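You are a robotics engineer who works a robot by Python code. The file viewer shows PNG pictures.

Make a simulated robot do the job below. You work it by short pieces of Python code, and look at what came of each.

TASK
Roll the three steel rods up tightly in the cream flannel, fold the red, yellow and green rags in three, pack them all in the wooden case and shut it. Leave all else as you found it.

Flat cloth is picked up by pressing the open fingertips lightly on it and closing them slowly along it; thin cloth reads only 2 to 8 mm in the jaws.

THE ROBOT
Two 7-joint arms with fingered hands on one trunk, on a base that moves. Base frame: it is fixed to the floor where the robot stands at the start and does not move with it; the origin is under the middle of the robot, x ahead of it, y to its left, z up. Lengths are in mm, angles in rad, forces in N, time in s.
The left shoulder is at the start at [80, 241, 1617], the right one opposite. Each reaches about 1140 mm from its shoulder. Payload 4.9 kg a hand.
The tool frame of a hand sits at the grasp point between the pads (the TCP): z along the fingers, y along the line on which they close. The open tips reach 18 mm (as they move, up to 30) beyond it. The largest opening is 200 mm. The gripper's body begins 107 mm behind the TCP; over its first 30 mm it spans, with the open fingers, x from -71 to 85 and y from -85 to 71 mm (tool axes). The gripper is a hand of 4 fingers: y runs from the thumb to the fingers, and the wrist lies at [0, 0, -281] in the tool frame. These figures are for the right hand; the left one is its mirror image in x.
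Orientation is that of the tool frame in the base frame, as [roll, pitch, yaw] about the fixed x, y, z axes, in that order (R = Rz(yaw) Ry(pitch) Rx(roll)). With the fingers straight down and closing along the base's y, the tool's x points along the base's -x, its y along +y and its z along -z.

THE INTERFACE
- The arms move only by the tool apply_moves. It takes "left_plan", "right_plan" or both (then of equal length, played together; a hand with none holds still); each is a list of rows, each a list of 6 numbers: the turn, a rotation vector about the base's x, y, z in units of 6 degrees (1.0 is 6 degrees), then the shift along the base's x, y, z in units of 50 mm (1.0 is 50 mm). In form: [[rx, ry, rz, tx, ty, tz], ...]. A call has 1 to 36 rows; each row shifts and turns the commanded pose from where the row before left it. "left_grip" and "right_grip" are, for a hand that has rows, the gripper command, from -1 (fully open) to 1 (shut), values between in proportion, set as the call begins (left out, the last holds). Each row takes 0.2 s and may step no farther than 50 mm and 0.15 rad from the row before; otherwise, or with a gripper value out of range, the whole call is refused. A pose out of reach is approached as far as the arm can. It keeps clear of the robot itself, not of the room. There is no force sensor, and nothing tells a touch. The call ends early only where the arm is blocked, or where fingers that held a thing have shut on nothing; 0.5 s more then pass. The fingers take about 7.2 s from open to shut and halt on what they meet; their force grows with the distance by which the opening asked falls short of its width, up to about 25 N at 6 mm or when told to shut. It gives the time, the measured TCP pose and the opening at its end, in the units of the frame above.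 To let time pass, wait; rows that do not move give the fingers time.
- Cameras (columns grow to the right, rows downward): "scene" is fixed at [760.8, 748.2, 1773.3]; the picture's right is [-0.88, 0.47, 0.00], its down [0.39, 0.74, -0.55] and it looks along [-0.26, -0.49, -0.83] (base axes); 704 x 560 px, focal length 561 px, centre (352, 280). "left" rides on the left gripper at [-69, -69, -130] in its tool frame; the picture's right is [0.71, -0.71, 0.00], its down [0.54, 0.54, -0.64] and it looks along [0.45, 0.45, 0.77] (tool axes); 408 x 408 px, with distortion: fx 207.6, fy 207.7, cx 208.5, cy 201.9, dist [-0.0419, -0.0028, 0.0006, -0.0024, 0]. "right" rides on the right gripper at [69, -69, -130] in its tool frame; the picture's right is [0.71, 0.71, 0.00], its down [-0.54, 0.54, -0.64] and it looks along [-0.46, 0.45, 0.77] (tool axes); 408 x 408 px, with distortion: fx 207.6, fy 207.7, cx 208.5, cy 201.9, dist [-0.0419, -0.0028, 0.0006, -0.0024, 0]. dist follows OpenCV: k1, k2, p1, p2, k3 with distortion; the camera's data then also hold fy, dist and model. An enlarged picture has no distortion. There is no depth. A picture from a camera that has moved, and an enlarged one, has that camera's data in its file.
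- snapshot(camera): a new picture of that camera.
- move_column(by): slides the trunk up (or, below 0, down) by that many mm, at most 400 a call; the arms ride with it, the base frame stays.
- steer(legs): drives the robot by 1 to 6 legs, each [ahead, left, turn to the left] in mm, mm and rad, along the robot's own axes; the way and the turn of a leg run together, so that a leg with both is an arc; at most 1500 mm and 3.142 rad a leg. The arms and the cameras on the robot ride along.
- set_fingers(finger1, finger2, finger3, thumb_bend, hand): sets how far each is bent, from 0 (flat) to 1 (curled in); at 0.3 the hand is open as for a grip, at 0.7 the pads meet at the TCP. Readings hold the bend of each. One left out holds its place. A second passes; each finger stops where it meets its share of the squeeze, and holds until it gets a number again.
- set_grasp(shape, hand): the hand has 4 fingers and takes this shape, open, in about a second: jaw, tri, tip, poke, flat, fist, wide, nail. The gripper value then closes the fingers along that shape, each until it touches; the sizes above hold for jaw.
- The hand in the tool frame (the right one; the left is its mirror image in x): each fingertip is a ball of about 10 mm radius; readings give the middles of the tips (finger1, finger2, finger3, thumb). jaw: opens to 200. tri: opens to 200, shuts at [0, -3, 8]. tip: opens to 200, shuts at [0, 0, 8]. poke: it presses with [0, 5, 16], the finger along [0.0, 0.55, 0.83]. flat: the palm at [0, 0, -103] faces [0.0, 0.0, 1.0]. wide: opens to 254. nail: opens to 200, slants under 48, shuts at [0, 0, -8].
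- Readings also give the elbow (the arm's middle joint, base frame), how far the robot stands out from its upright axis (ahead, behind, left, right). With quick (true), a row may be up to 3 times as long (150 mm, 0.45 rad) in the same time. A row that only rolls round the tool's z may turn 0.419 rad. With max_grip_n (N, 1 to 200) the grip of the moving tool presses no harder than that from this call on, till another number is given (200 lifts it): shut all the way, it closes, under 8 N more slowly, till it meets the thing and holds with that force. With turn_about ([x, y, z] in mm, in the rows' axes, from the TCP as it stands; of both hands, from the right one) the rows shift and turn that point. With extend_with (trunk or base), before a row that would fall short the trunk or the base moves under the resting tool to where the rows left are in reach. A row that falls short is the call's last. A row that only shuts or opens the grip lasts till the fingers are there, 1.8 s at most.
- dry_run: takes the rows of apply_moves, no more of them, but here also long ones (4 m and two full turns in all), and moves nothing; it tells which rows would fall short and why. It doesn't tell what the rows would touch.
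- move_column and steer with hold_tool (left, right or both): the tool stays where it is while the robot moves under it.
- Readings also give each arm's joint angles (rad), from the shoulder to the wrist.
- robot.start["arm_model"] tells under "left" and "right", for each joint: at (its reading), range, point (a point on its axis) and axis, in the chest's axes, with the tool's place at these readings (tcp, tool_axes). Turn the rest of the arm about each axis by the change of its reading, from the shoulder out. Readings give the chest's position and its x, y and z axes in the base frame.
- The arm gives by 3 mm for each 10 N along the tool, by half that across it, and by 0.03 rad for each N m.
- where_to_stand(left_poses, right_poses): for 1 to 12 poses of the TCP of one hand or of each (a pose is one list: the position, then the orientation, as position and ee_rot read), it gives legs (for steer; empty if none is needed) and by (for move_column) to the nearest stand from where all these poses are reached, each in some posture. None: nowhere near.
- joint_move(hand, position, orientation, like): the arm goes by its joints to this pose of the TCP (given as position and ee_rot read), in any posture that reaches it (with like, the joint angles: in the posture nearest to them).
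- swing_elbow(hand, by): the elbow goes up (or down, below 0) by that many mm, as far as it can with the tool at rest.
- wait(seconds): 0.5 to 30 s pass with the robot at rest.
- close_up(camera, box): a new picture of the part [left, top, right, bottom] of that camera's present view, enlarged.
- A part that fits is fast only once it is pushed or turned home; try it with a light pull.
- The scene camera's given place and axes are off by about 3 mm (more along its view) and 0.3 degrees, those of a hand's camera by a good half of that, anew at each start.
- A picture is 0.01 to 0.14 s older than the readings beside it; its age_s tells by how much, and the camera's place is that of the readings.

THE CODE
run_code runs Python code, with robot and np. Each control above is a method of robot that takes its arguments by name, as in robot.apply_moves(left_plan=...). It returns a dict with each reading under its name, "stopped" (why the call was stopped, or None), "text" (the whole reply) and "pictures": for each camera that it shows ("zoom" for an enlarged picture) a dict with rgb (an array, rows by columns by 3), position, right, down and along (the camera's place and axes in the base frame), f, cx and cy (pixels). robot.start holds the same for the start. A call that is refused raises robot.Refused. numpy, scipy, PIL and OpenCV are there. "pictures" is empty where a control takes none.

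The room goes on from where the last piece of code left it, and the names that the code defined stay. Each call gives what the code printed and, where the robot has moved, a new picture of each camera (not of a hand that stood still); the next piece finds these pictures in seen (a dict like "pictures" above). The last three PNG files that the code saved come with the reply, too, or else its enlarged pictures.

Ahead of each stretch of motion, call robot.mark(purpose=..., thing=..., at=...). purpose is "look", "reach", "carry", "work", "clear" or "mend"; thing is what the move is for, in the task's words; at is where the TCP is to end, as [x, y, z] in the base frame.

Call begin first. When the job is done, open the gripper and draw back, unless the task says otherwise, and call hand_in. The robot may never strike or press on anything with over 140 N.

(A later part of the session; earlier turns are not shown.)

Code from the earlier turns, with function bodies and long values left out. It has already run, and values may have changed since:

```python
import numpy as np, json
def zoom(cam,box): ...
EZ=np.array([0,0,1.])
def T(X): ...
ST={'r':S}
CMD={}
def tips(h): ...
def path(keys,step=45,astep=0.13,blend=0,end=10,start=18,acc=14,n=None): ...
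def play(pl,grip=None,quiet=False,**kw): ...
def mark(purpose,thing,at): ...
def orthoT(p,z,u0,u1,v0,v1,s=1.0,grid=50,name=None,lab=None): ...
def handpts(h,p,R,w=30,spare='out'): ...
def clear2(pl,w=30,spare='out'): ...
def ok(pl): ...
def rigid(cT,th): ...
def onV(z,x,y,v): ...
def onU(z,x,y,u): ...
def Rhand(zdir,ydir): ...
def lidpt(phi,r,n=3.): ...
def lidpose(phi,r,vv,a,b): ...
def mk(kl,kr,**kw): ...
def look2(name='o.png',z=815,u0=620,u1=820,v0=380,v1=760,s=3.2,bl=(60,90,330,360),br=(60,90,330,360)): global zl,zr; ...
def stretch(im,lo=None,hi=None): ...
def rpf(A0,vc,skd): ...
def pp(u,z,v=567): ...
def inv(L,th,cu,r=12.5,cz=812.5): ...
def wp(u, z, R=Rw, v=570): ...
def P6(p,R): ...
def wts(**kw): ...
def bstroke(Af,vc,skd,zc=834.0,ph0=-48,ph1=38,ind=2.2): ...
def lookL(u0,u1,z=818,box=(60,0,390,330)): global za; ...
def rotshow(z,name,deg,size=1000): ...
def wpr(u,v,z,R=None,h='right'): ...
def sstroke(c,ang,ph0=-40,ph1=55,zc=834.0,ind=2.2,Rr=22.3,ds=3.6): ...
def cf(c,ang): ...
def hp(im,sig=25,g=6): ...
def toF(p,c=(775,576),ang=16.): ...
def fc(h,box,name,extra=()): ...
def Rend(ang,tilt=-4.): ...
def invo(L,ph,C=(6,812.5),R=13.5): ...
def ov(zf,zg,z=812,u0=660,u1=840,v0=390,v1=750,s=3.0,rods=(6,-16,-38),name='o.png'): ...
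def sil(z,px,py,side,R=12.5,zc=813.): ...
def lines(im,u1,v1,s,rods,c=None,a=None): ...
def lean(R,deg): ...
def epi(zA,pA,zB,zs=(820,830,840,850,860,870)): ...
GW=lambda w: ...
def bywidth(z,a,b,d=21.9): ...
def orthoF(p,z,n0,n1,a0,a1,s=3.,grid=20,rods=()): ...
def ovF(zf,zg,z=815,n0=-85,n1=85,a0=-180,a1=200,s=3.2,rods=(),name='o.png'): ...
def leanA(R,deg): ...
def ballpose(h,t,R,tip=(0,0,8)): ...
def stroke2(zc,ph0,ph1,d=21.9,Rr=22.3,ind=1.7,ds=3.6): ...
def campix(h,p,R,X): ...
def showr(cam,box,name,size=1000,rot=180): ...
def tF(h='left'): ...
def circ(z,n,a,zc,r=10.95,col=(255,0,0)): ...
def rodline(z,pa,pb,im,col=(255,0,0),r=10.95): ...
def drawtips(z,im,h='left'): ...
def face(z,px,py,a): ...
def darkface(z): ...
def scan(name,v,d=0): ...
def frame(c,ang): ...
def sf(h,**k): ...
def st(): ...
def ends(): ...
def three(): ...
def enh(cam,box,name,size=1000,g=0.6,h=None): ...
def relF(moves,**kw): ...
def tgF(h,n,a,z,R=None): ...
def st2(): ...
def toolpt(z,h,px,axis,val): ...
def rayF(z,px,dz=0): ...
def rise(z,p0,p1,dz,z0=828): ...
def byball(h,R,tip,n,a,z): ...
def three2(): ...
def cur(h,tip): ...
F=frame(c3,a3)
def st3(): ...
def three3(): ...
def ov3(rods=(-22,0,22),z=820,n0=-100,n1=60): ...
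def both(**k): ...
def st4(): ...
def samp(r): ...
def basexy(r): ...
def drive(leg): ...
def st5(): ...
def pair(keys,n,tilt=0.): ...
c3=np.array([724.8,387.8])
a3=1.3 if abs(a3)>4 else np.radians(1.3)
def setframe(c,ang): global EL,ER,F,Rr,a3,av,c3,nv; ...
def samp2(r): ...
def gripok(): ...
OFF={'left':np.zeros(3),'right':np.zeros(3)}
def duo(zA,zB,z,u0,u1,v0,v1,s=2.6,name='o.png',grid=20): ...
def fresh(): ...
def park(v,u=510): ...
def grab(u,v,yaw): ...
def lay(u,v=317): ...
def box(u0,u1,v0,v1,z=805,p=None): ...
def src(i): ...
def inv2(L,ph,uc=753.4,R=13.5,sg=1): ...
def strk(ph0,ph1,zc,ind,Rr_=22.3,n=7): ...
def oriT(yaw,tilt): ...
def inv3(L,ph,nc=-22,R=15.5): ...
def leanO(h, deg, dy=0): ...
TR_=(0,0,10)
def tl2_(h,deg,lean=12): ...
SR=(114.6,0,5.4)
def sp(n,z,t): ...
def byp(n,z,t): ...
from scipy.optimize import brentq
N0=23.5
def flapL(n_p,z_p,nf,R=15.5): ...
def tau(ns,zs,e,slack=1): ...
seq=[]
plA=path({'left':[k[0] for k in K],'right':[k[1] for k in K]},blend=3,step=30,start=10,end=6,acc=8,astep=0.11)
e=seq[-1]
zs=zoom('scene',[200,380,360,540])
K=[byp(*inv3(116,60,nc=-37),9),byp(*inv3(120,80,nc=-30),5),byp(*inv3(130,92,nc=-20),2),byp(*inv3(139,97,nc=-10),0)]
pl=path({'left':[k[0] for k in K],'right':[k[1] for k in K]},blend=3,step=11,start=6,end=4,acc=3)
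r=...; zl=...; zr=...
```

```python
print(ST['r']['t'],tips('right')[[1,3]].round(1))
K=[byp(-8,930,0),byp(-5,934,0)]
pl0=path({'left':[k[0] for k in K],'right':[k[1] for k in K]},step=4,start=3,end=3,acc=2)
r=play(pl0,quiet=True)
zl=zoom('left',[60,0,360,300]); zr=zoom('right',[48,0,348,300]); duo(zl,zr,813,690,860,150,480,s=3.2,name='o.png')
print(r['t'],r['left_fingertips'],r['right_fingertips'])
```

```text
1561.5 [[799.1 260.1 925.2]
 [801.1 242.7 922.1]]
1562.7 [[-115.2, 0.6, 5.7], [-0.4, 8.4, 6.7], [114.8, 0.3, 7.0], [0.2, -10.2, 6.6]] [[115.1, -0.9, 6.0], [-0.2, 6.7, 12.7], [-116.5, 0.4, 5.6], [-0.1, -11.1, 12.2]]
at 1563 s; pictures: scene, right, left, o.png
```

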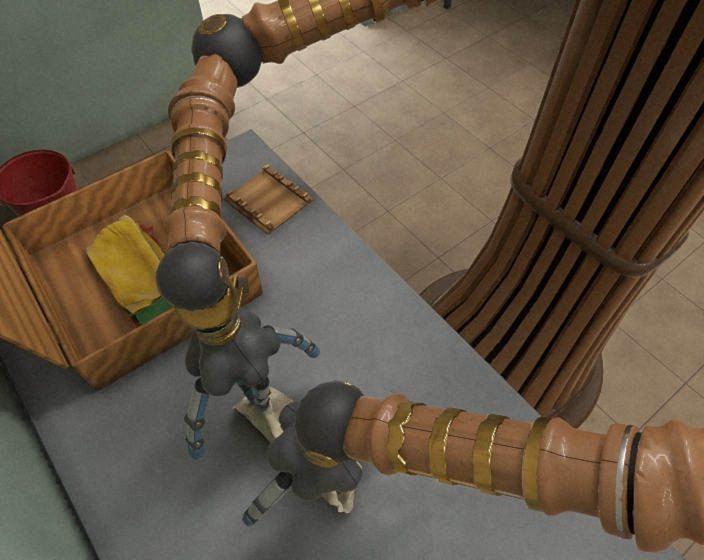

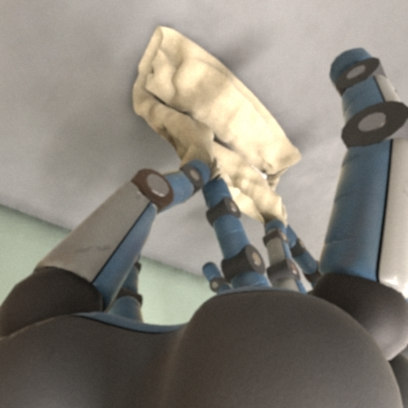

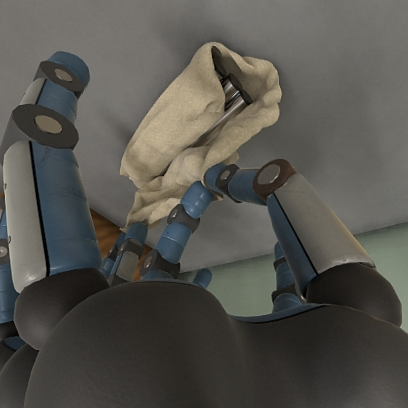

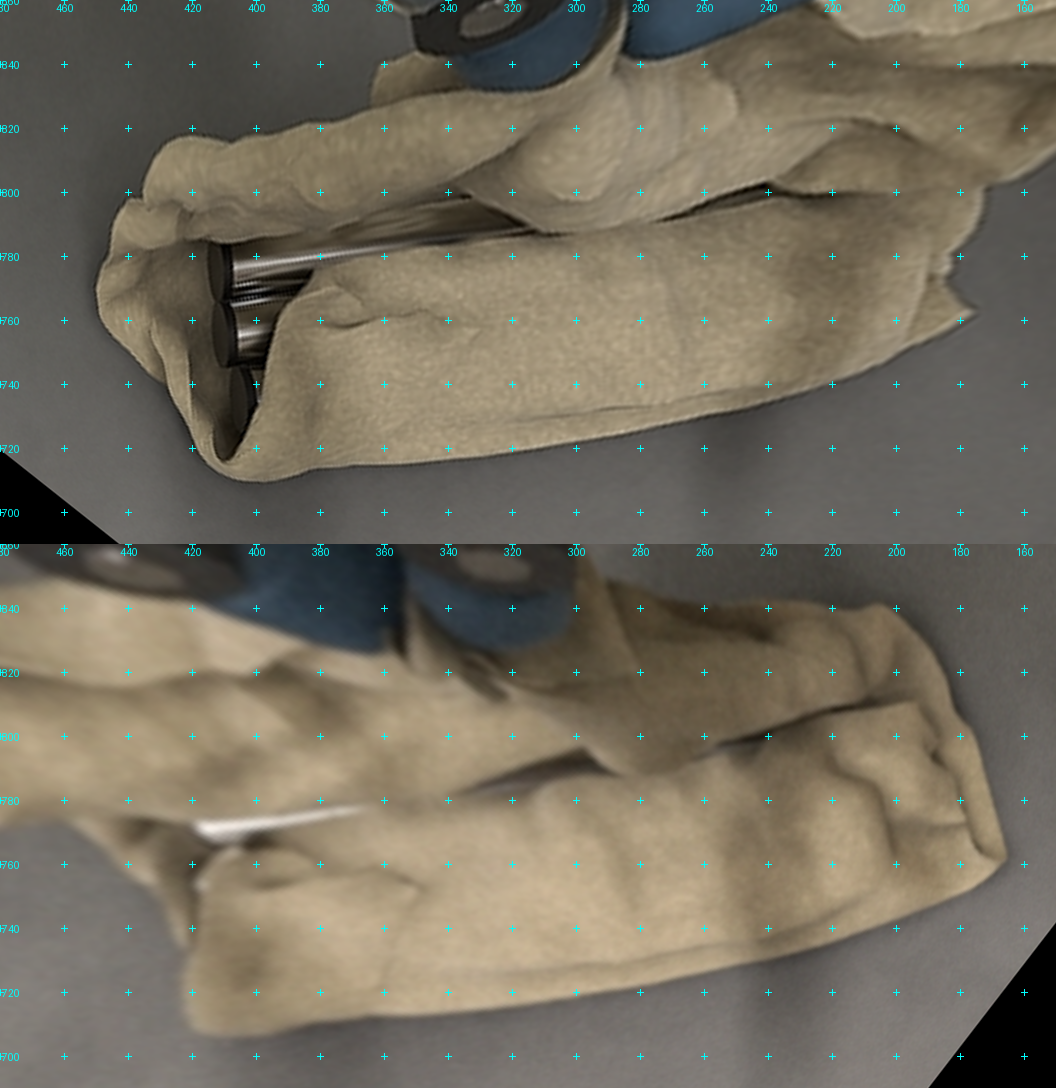

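```python
K=[byp(-12,918,12),byp(-16,898,26),sp(80,820,35),sp(72,812.3,36)]
plA=path({'left':[k[0] for k in K],'right':[k[1] for k in K]},blend=3,step=32,start=10,end=7,acc=9,astep=0.11)
N0=41; seq=[(N0+25,812.2,36),(N0+20,812.3,36)]
for th,e,R_,t in ((7,4.5,21.8,36),(19,5.8,21.8,36),(31,7,21.8,36),(43,8,21.8,35),(55,8.7,21.9,34),(68,9,22.6,32),(90,9,24.1,29)):
    seq.append((N0-e+R_*np.cos(np.radians(th)),812.5+R_*np.sin(np.radians(th)),t))
seq+=[(N0-20,836.4,26),(N0-30,836.4,22),(N0-40,836.4,18),(N0-50,836.4,13),(N0-58,835.8,9),(N0-57,845,8),(N0-50,858,9)]
K=[sp(*s) for s in seq]; pl={'left':plA['left']+[k[0] for k in K],'right':plA['right']+[k[1] for k in K]}
for i in range(len(pl['left'])):
    p,R=pl['right'][i]; q=T(p+OFF['right']+R.apply(TR_)); n_=toF(q,c3,a3)[0]; s_=T(p+OFF['right']+R.apply(SR)); print(round(n_),round(q[2]),np.round(flapL(n_,q[2],-10)).tolist(),'s',round(toF(s_,c3,a3)[0]),round(s_[2]),end=' | ')
print(len(pl['left']),min(clear2(pl,4,'in')))
mark('mend','cream flannel',F(-123,-64,886))
if ok(pl):
    r=play(pl); print(r['left_fingertips'],r['right_fingertips'])
    zl=zoom('left',[0,0,300,300]); zr=zoom('right',[108,0,408,300]); duo(zl,zr,813,700,900,150,480,s=3,name='o.png')
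    zs=zoom('scene',[220,370,380,530]); orthoT(zs,813,680,880,150,480,s=3.2,grid=20,name='s.png')
```

```text
-6 932 [145.0, 99.0] s 109 932 | -8 927 [140.0, 99.0] s 106 921 | -11 920 [133.0, 98.0] s 102 904 | -13 912 [124.0, 97.0] s 98 884 | -15 903 [116.0, 97.0] s 93 864 | -16 894 [107.0, 97.0] s 87 845 | -16 886 [99.0, 97.0] s 83 828 | -19 880 [92.0, 96.0] s 78 818 | -23 876 [88.0, 92.0] s 72 812 | -29 876 [88.0, 87.0] s 66 812 | -34 876 [88.0, 82.0] s 61 812 | -37 879 [92.0, 80.0] s 58 815 | -40 883 [97.0, 79.0] s 56 820 | -43 887 [101.0, 77.0] s 53 824 | -48 889 [104.0, 74.0] s 49 827 | -53 891 [107.0, 71.0] s 45 830 | -59 890 [109.0, 67.0] s 40 833 | -70 888 [112.0, 61.0] s 32 837 | -84 883 [115.0, 52.0] s 21 836 | -97 875 [118.0, 44.0] s 11 836 | -109 868 [123.0, 37.0] s 1 836 | -122 858 [128.0, 29.0] s -9 836 | -131 849 [132.0, 24.0] s -17 836 | -130 856 [134.0, 27.0] s -16 845 | -123 871 [136.0, 35.0] s -9 858 | 25 22
left t=1568.7 T [893.7 393.1 881.3] err [ 0.9 -0.4  0. ] rot err 0.2 w 4.6 tip bend [0.26, 0.71, 0.26, 0.69] q [0.483, 1.599, -2.082, 1.372, 1.696, -0.81, -0.614]
right t=1568.7 T [907.8 264.4 881.5] err [-0.6 -0.9 -0. ] rot err 0.4 w 0.0 tip bend [0.26, 0.67, 0.26, 0.7] q [0.36, 1.271, -1.59, 1.183, 1.351, -1.183, -0.874]
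[[-115.2, 0.6, 5.7], [-0.4, 8.4, 6.7], [114.8, 0.3, 7.0], [0.2, -11.5, 7.1]] [[116.1, -0.1, 6.4], [0.4, 6.6, 11.0], [-116.5, 0.4, 5.6], [-0.1, -11.3, 11.6]]
at 1569 s; pictures: scene, right, left, o.png, s.png
```

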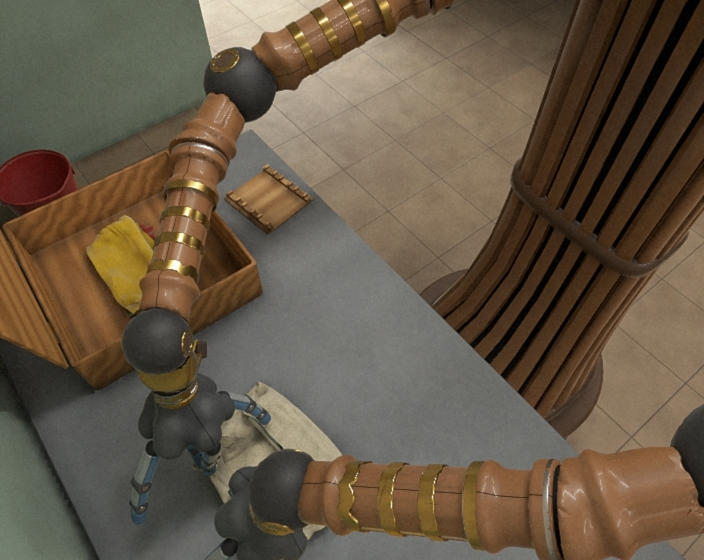

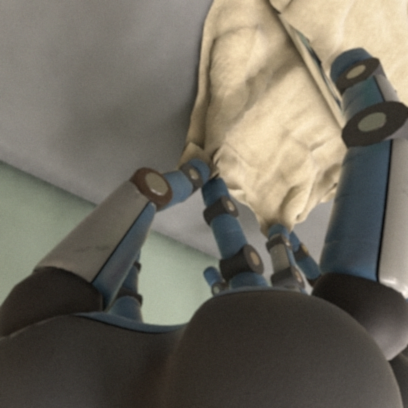

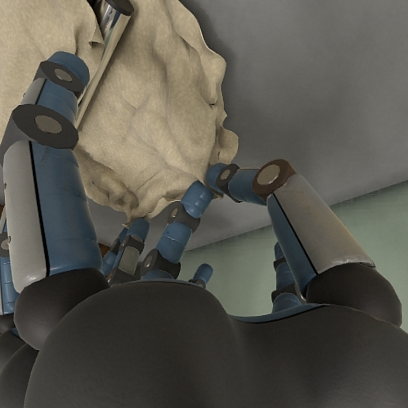

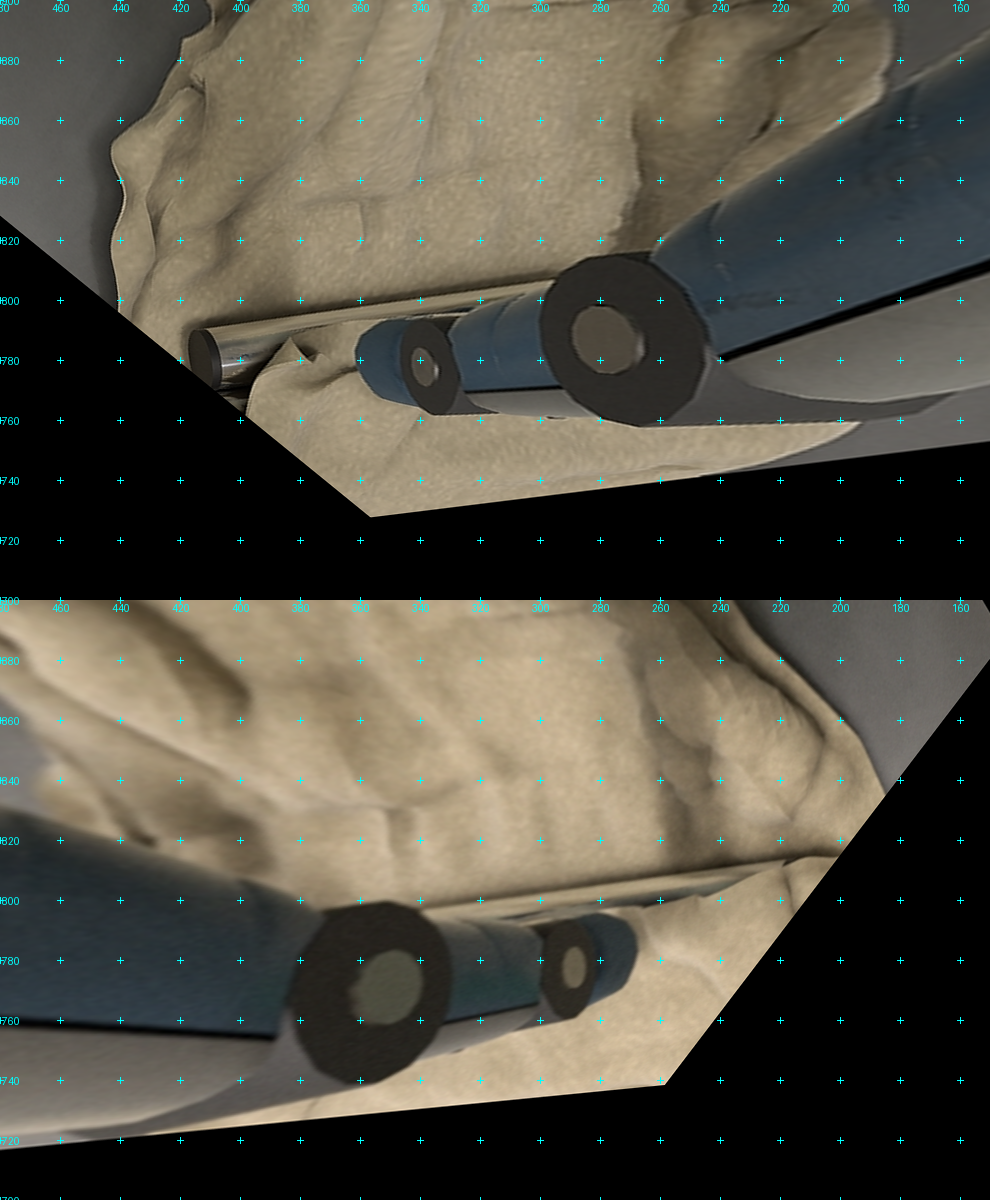

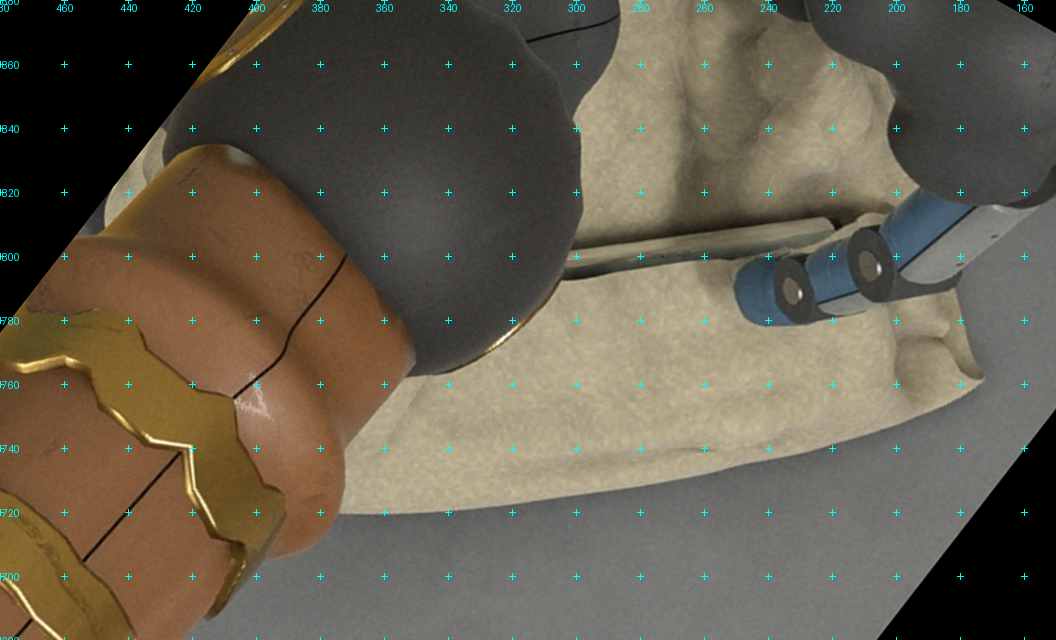

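```python
K=[sp(22,866,14),sp(66,848,28),sp(72,820,35),sp(65,812.3,36)]
plA=path({'left':[k[0] for k in K],'right':[k[1] for k in K]},blend=4,step=32,start=10,end=7,acc=9,astep=0.11)
N0=32.5; seq=[(N0+25,812.2,36),(N0+20,812.3,36)]
for th,e,R_,t in ((7,4.5,21.8,36),(19,6,21.8,36),(31,7,21.8,36),(43,8,21.8,35),(55,9,21.9,34),(68,9.5,22.6,32),(90,9.5,24.1,29)):
    seq.append((N0-e+R_*np.cos(np.radians(th)),812.5+R_*np.sin(np.radians(th)),t))
seq+=[(13,836.4,26),(3,836.4,22),(-7,836.4,18),(-17,836.4,13),(-26,835.5,9),(-32,833,6),(-30,842,6),(-22,856,7)]
K=[sp(*s) for s in seq]; pl={'left':plA['left']+[k[0] for k in K],'right':plA['right']+[k[1] for k in K]}
print(len(pl['left']),min(clear2(pl,4,'in')))
mark('mend','cream flannel',F(-136,-64,880))
if ok(pl):
    r=play(pl); print(r['left_fingertips'],r['right_fingertips'])
    zl=zoom('left',[0,0,300,300]); zr=zoom('right',[108,0,408,300]); duo(zl,zr,813,700,900,150,480,s=3,name='o.png')
    zs=zoom('scene',[220,370,380,530]); orthoT(zs,813,680,880,150,480,s=3.2,grid=20,name='s.png')
```

```text
25 22
left t=1574.6 T [907.4 394.7 876.2] err [ 0.9 -0.4  0.9] rot err 0.2 w 3.4 tip bend [0.26, 0.71, 0.26, 0.69] q [0.457, 1.564, -2.054, 1.274, 1.756, -0.864, -0.707]
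right t=1574.6 T [921.5 265.2 875.4] err [-0.6 -1.7 -0.2] rot err 0.3 w 0.0 tip bend [0.26, 0.67, 0.26, 0.7] q [0.305, 1.299, -1.618, 1.066, 1.44, -1.173, -0.941]
[[-115.2, 0.6, 5.7], [0.1, 7.8, 6.5], [114.8, 0.4, 6.7], [0.3, -10.6, 6.7]] [[116.1, -0.1, 6.4], [-0.3, 7.7, 12.2], [-116.5, 0.4, 5.6], [0.6, -11.3, 11.2]]
at 1575 s; pictures: scene, right, left, o.png, s.png
```

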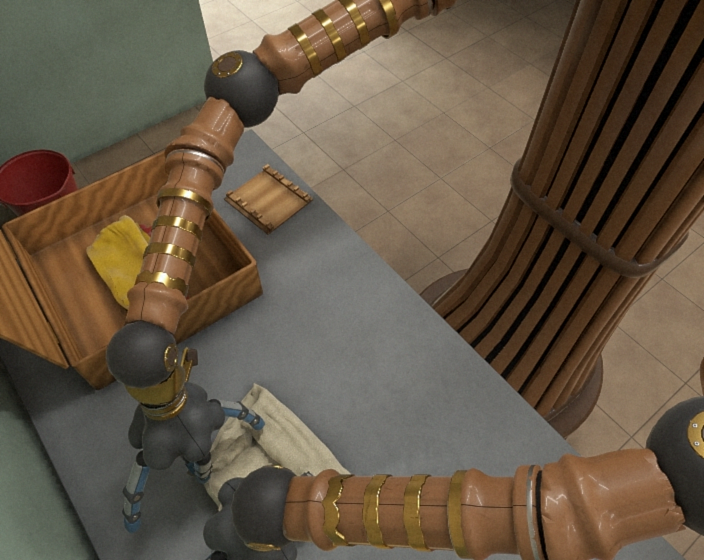

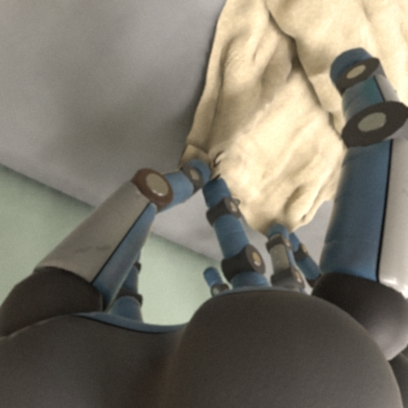

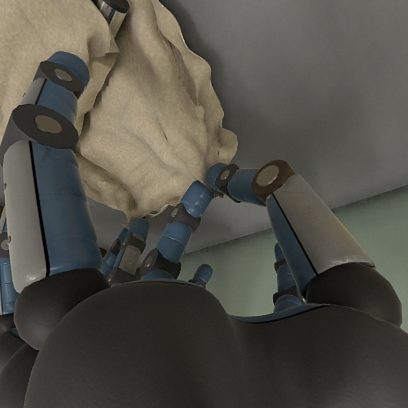

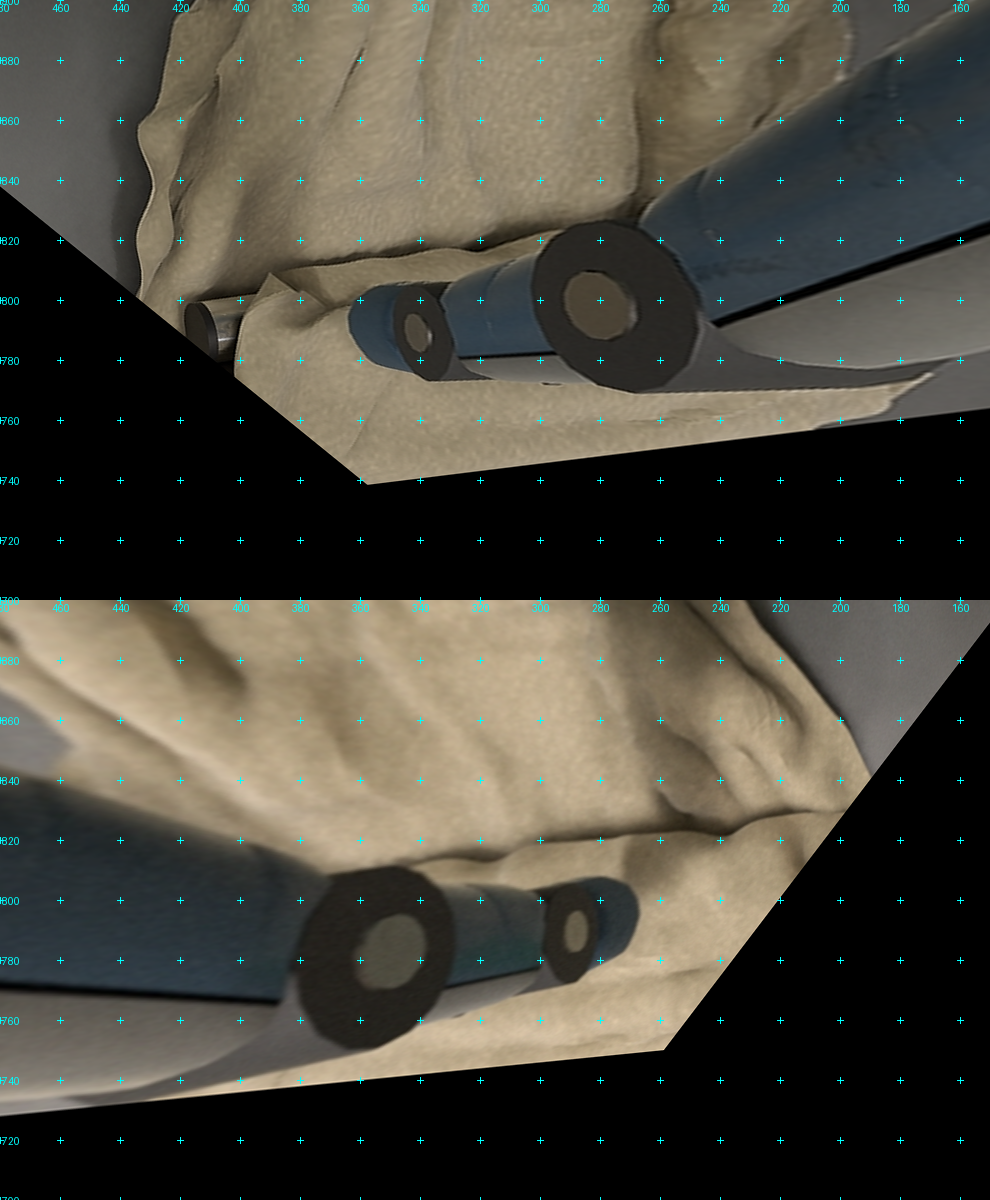

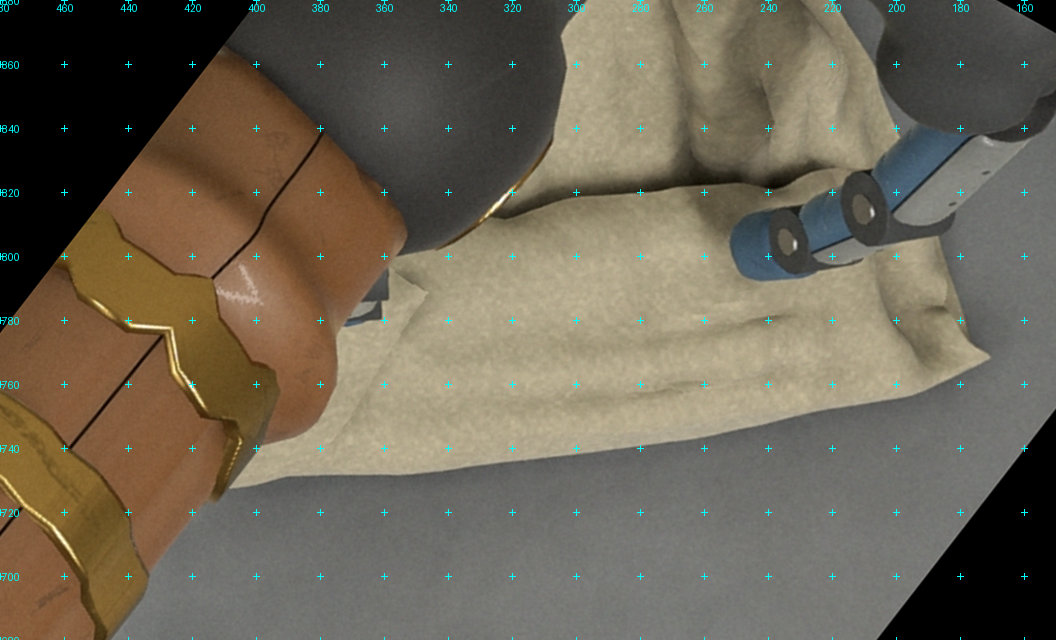

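```python
N0=24.5
def tau(ns,zs,e,slack=1):
    def f(t):
        L,ph=flapL(ns-115.3*np.cos(np.radians(t)),zs+115.3*np.sin(np.radians(t)),N0-44-e); return L-(np.interp(ph,[30,45,60,95],[138.5,138,137,135])-e-slack)
    return brentq(f,0,75)
app=[(ns,zs_,tau(ns,zs_,0,2)) for ns,zs_ in ((-12,855),(0,852),(12,849),(24,845),(34,840),(40,835),(41,831))]
seq=[]
for th in np.linspace(45,117,10):
    e=21.3*np.radians(th-45)+0.8; R_=20.2; ns,zs_=N0-e+R_*np.cos(np.radians(th)),812.4+R_*np.sin(np.radians(th)); seq.append((ns,zs_,tau(ns,zs_,e)))
print(np.round(app,1).tolist()); print(np.round(seq,1).tolist(),e)
K=[sp(*s) for s in app]
plA=path({'left':[k[0] for k in K],'right':[k[1] for k in K]},blend=1,step=26,start=10,end=6,acc=7,astep=0.1)
l=seq[-1]; off=[(l[0]+1,l[1]+6),(l[0]+6,l[1]+14)]
K=[sp(*s) for s in seq+[(a,b,tau(a,b,e,2)) for a,b in off]]; pl={'left':plA['left']+[k[0] for k in K],'right':plA['right']+[k[1] for k in K]}
for i in range(len(pl['left'])):
    p,R=pl['right'][i]; q=T(p+OFF['right']+R.apply(TR_)); n_=toF(q,c3,a3)[0]; s_=T(p+OFF['right']+R.apply(SR)); P_,r_=handpts('right',p+OFF['right'],R,4,'in')
    print(round(n_),round(q[2]),np.round(flapL(n_,q[2],-19.5)).tolist(),'s',round(toF(s_,c3,a3)[0]),round(s_[2]),'low',round((P_[:,2]-r_).min()),end=' | ')
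print(len(pl['left']),min(clear2(pl,4,'in')),ok(pl))
```

```text
[[-12.0, 855.0, 14.1], [0.0, 852.0, 24.5], [12.0, 849.0, 32.6], [24.0, 845.0, 39.4], [34.0, 840.0, 44.7], [40.0, 835.0, 48.6], [41.0, 831.0, 51.5]]
[[38.0, 826.7, 55.0], [32.9, 828.5, 51.4], [27.5, 830.1, 47.9], [22.0, 831.3, 44.5], [16.3, 832.1, 41.1], [10.6, 832.5, 37.7], [4.8, 832.6, 34.4], [-1.0, 832.2, 31.1], [-6.7, 831.5, 27.7], [-12.2, 830.4, 24.4]] 27.56636940858504
-133 869 [135.0, 34.0] s -19 856 low 844 | -127 876 [134.0, 38.0] s -14 855 low 843 | -119 884 [133.0, 43.0] s -8 854 low 842 | -110 892 [133.0, 49.0] s -2 852 low 840 | -98 900 [132.0, 56.0] s 5 851 low 838 | -86 908 [132.0, 63.0] s 13 849 low 836 | -70 913 [131.0, 71.0] s 22 846 low 833 | -54 917 [130.0, 80.0] s 32 841 low 828 | -42 918 [130.0, 86.0] s 39 836 low 823 | -36 918 [130.0, 89.0] s 41 833 low 820 | -34 918 [130.0, 91.0] s 41 831 low 818 | -31 918 [130.0, 92.0] s 38 827 low 814 | -42 915 [127.0, 86.0] s 33 829 low 816 | -53 912 [125.0, 80.0] s 28 830 low 817 | -63 908 [124.0, 74.0] s 22 831 low 819 | -73 904 [123.0, 68.0] s 16 832 low 819 | -83 899 [123.0, 62.0] s 11 833 low 820 | -92 894 [123.0, 56.0] s 5 833 low 820 | -102 887 [124.0, 50.0] s -1 832 low 820 | -110 881 [125.0, 45.0] s -7 831 low 819 | -118 874 [126.0, 39.0] s -12 830 low 818 | -121 870 [126.0, 37.0] s -11 836 low 824 | -117 873 [124.0, 39.0] s -6 844 low 832 | 23 22 True
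at 1575 s; pictures: scene
```

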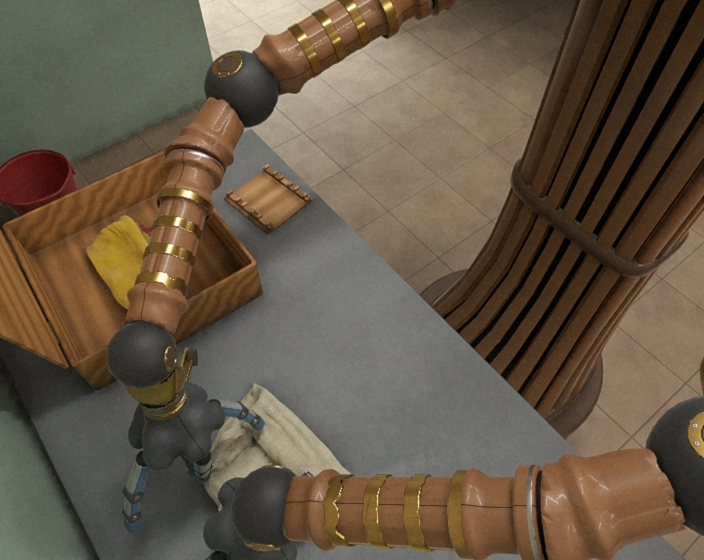

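```python
def sp2(n,z,t,dt=3.0): return ballpose('left',F(n,63,z),tl2_('left',t),(-115.2,0.5,5.9)),ballpose('right',F(n,-64,z),tl2_('right',t+dt),(116,0,6.3))
K=[sp2(15,858,15,1),sp2(38,846,26,2),sp2(40,833,33),sp2(38.6,827.5,37)]
plA=path({'left':[k[0] for k in K],'right':[k[1] for k in K]},blend=3,step=28,start=10,end=6,acc=8,astep=0.11)
rot=[(38.2,826.9,t) for t in (42,47,51.5,54)]
K=[sp2(*s) for s in rot+seq+[(a,b,tau(a,b,e,3)) for a,b in off]]; pl={'left':plA['left']+[k[0] for k in K],'right':plA['right']+[k[1] for k in K]}
print(len(pl['left']),min(clear2(pl,4,'in')))
mark('work','cream flannel with the three steel rods',F(-117,-64,884))
if ok(pl):
    r=play(pl); print(r['left_fingertips'],r['right_fingertips'])
    zl=zoom('left',[0,0,300,300]); zr=zoom('right',[108,0,408,300]); duo(zl,zr,813,720,920,150,480,s=3,name='o.png')
    zs=zoom('scene',[200,380,360,540]); orthoT(zs,813,700,900,150,480,s=3.2,grid=20,name='s.png')
    enh('left',[30,0,290,260],'l.png',size=900,g=0.8)
```

```text
24 22
left t=1580.8 T [887.5 393.1 880.1] err [ 1.1 -0.4  0. ] rot err 0.2 w 4.0 tip bend [0.27, 0.71, 0.26, 0.69] q [0.508, 1.639, -2.133, 1.508, 1.475, -0.705, -0.391]
right t=1580.8 T [901.1 263.9 887.5] err [-0.1 -0.4 -0.3] rot err 0.2 w 0.0 tip bend [0.27, 0.67, 0.26, 0.7] q [0.456, 1.337, -1.738, 1.401, 1.234, -1.0, -0.689]
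[[-115.2, 0.6, 5.7], [0.1, 9.5, 5.8], [115.4, 0.0, 6.7], [0.3, -10.6, 6.7]] [[114.7, -0.3, 7.2], [0.3, 8.3, 12.0], [-115.9, 0.2, 7.2], [0.6, -11.3, 11.2]]
at 1581 s; pictures: scene, right, left, o.png, s.png, l.png
```

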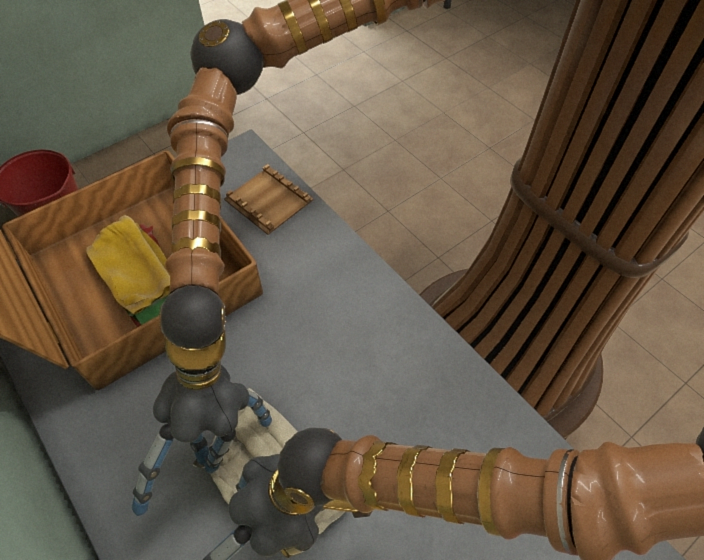

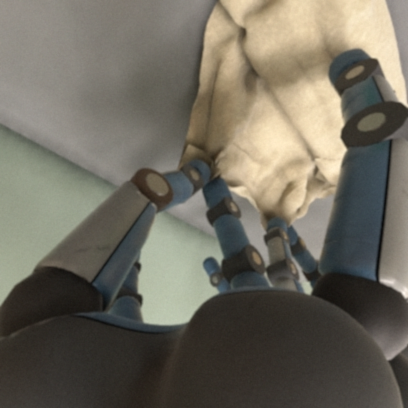

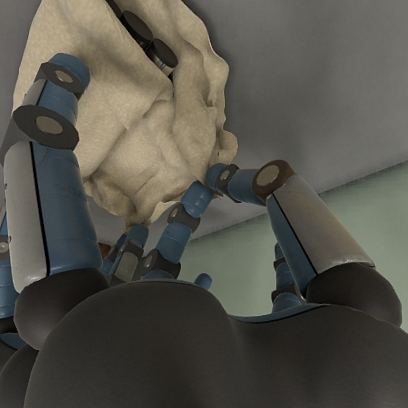

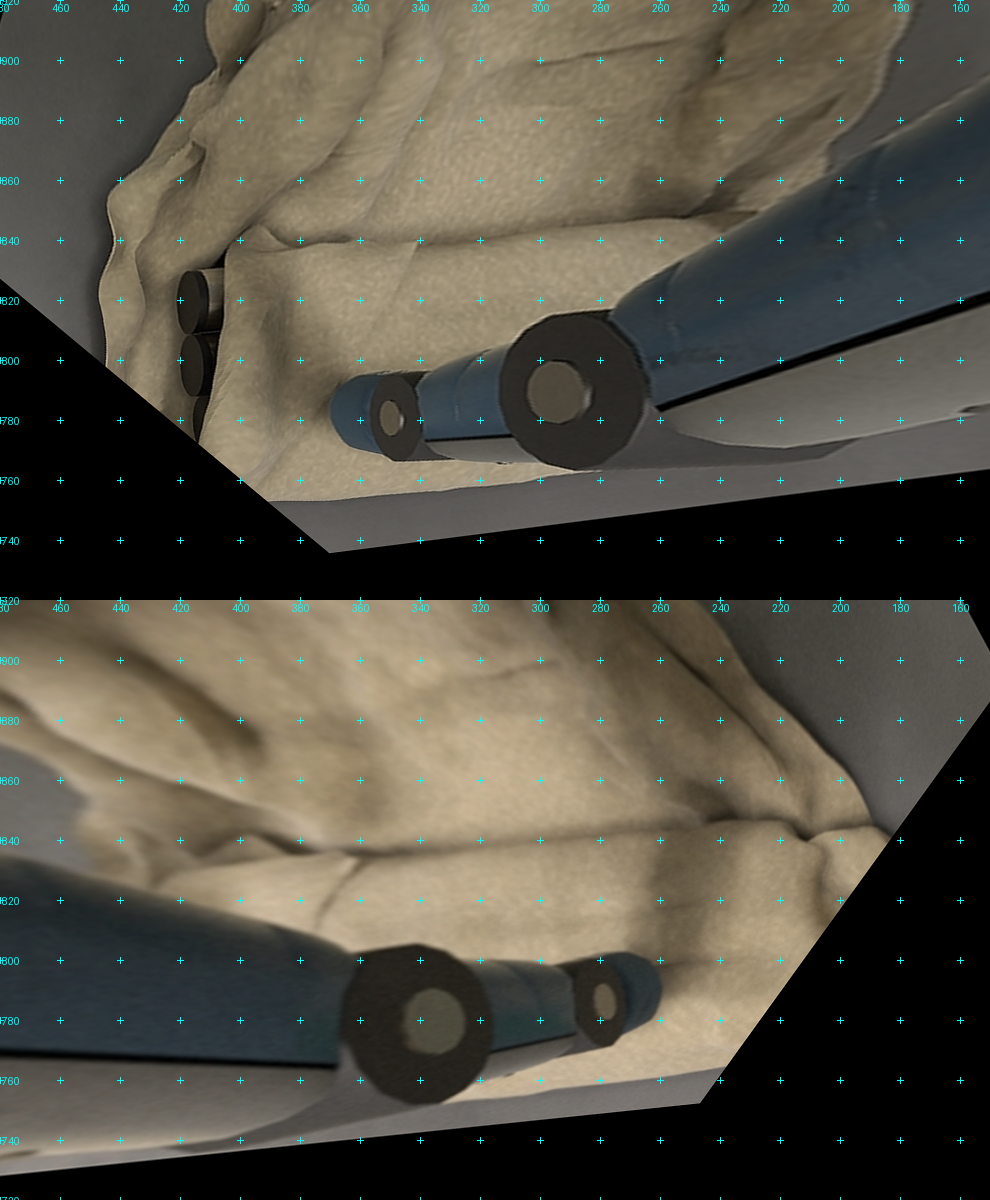

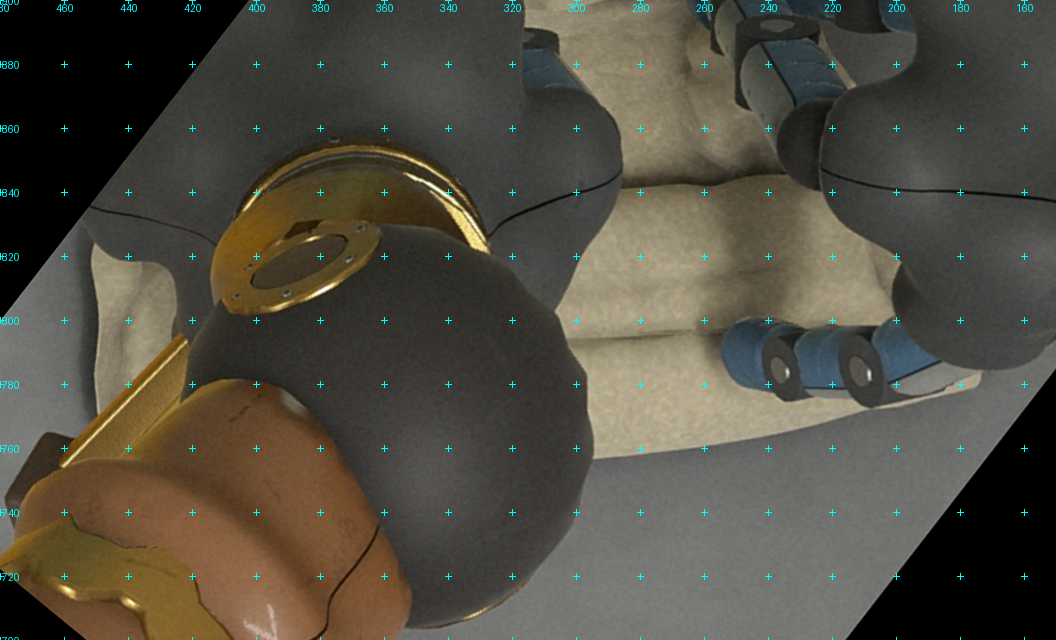

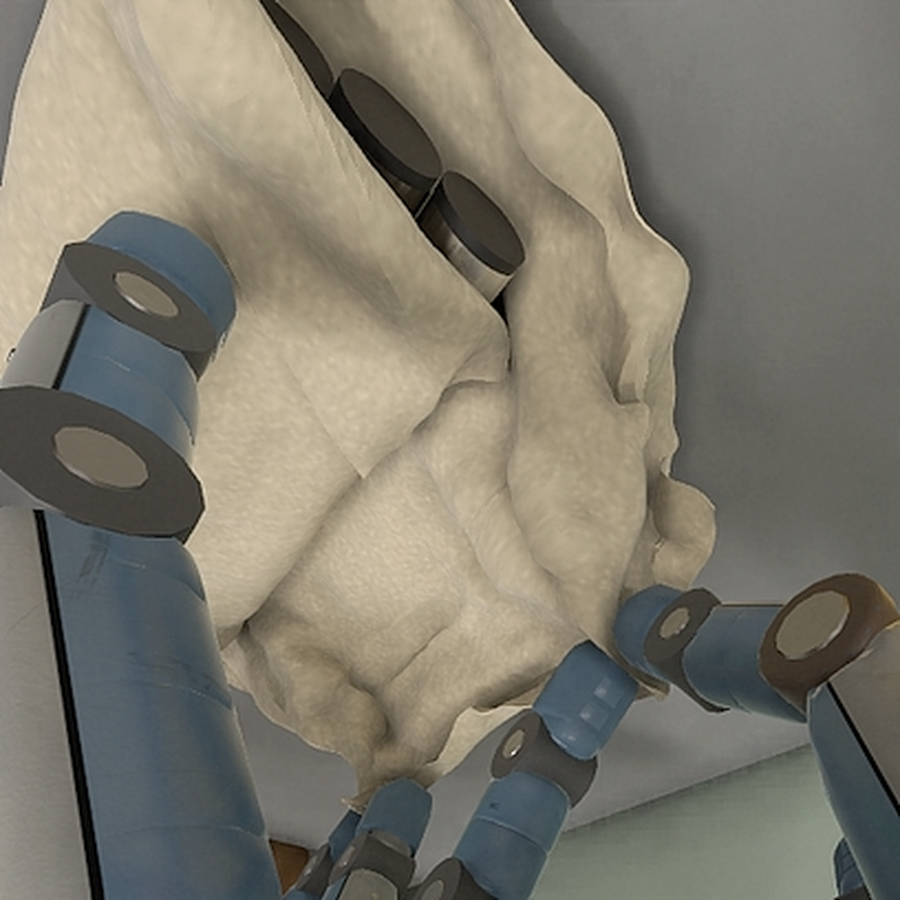

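```python
K=[byp(*inv3(108,62,nc=-47),14),byp(*inv3(110,82,nc=-43),8),byp(*inv3(122,93,nc=-30),3),byp(-21,921.5,0)]
pl=path({'left':[k[0] for k in K],'right':[k[1] for k in K]},blend=3,step=13,start=6,end=4,acc=3)
print(len(pl['left']))
mark('mend','cream flannel',F(-21,-64,931))
if ok(pl):
    r=play(pl); print(r['left_fingertips'],r['right_fingertips'])
    zl=zoom('left',[60,0,360,300]); zr=zoom('right',[48,0,348,300]); duo(zl,zr,813,690,860,150,480,s=3.2,name='o.png')
```

```text
11
left t=1584.0 T [793.7 380.3 925. ] err [ 1.  -0.2  0. ] rot err 0.1 w 4.0 tip bend [0.27, 0.71, 0.26, 0.69] q [0.572, 1.682, -2.037, 1.627, 1.778, -0.911, -0.508]
right t=1584.0 T [808.7 251.  931. ] err [-0.1 -1.4 -0.7] rot err 0.2 w 0.0 tip bend [0.27, 0.67, 0.26, 0.7] q [0.485, 1.384, -1.677, 1.475, 1.529, -1.285, -0.709]
[[-115.2, 0.6, 5.7], [0.1, 9.5, 5.8], [115.4, 0.0, 6.7], [0.3, -10.6, 6.7]] [[114.7, -0.3, 7.2], [0.3, 8.3, 12.0], [-115.9, 0.2, 7.2], [0.6, -11.3, 11.2]]
at 1584 s; pictures: scene, right, left, o.png
```

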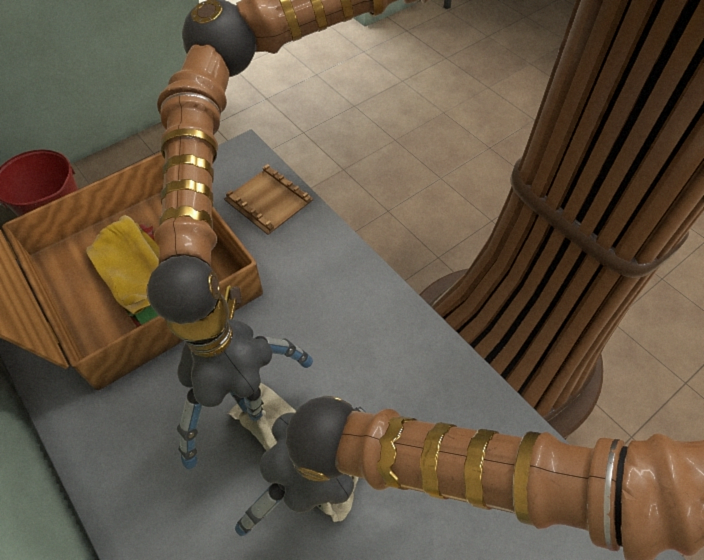

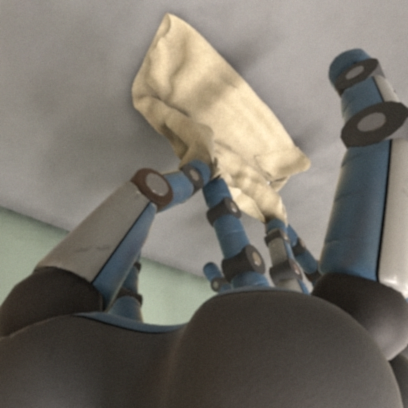

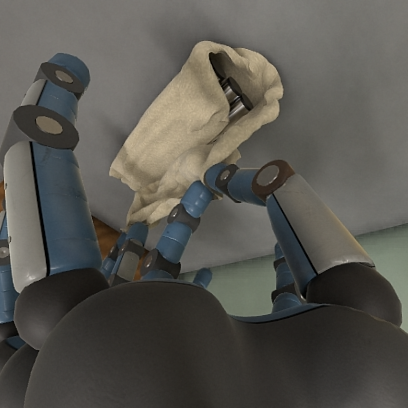

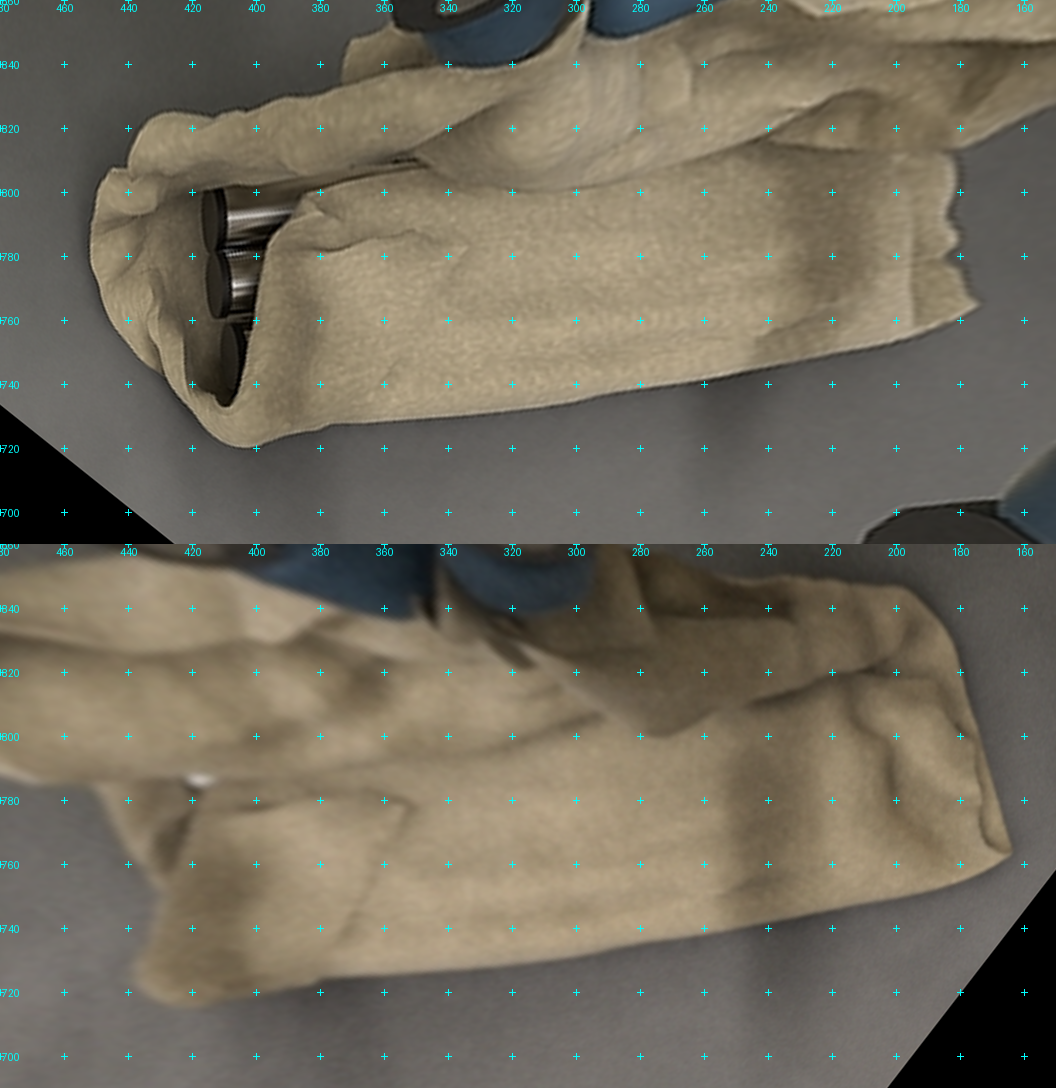

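```python
K0=[byp(-18,925,0),byp(-15.5,927.5,0),byp(-14.5,928.5,0),byp(-14.5,928.5,0)]
K=[byp(-20,914,12),byp(-25,897,26),sp(69,820,35),sp(61,812.3,36)]
sv=dict(CMD)
for j,h in enumerate(('left','right')): CMD[h]=K0[-1][j]
plA=path({'left':[k[0] for k in K],'right':[k[1] for k in K]},blend=3,step=32,start=10,end=7,acc=9,astep=0.11)
CMD.update(sv)
N0=29.5; seq=[(N0+25,812.2,36),(N0+20,812.3,36)]
for th,e,R_,t in ((7,4.5,21.8,36),(19,6,21.8,36),(31,7,21.8,36),(43,8,21.8,35),(55,9,21.9,34),(68,9.5,22.6,32),(90,9.5,24.1,29)):
    seq.append((N0-e+R_*np.cos(np.radians(th)),812.5+R_*np.sin(np.radians(th)),t))
seq+=[(N0-20,836.4,26),(N0-30,836.4,22),(N0-40,836.4,18),(N0-50,836.4,13),(N0-58,835.8,9),(N0-56,845,7),(N0-42,856,8)]
K=[sp(*s) for s in seq]; pl={h:[k[j] for k in K0]+plA[h]+[k[j] for k in K] for j,h in enumerate(('left','right'))}
print(len(pl['left']),min(clear2(pl,4,'in')))
mark('mend','cream flannel',F(-127,-64,882))
if ok(pl):
    r=play(pl); print(r['left_fingertips'],r['right_fingertips'])
    zl=zoom('left',[0,0,300,300]); zr=zoom('right',[108,0,408,300]); duo(zl,zr,813,700,900,150,480,s=3,name='o.png')
    zs=zoom('scene',[220,370,380,530]); orthoT(zs,813,680,880,150,480,s=3.2,grid=20,name='s.png')
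```

```text
29 22
left t=1590.9 T [897.1 393.1 879.6] err [ 0.3 -0.8  2.3] rot err 0.2 w 1.3 tip bend [0.26, 0.71, 0.26, 0.7] q [0.469, 1.599, -2.086, 1.342, 1.742, -0.82, -0.651]
right t=1590.9 T [911.7 264.6 878.5] err [-0.5 -1.2  0.9] rot err 0.2 w 0.0 tip bend [0.26, 0.67, 0.26, 0.7] q [0.335, 1.356, -1.723, 1.143, 1.503, -1.105, -0.887]
[[-115.5, 0.6, 5.5], [-0.3, 9.3, 7.3], [115.2, 0.1, 5.7], [0.3, -10.6, 6.7]] [[114.6, 0.2, 5.7], [0.3, 8.3, 12.0], [-115.9, 0.2, 7.2], [-0.6, -11.2, 11.9]]
at 1591 s; pictures: scene, right, left, o.png, s.png
```

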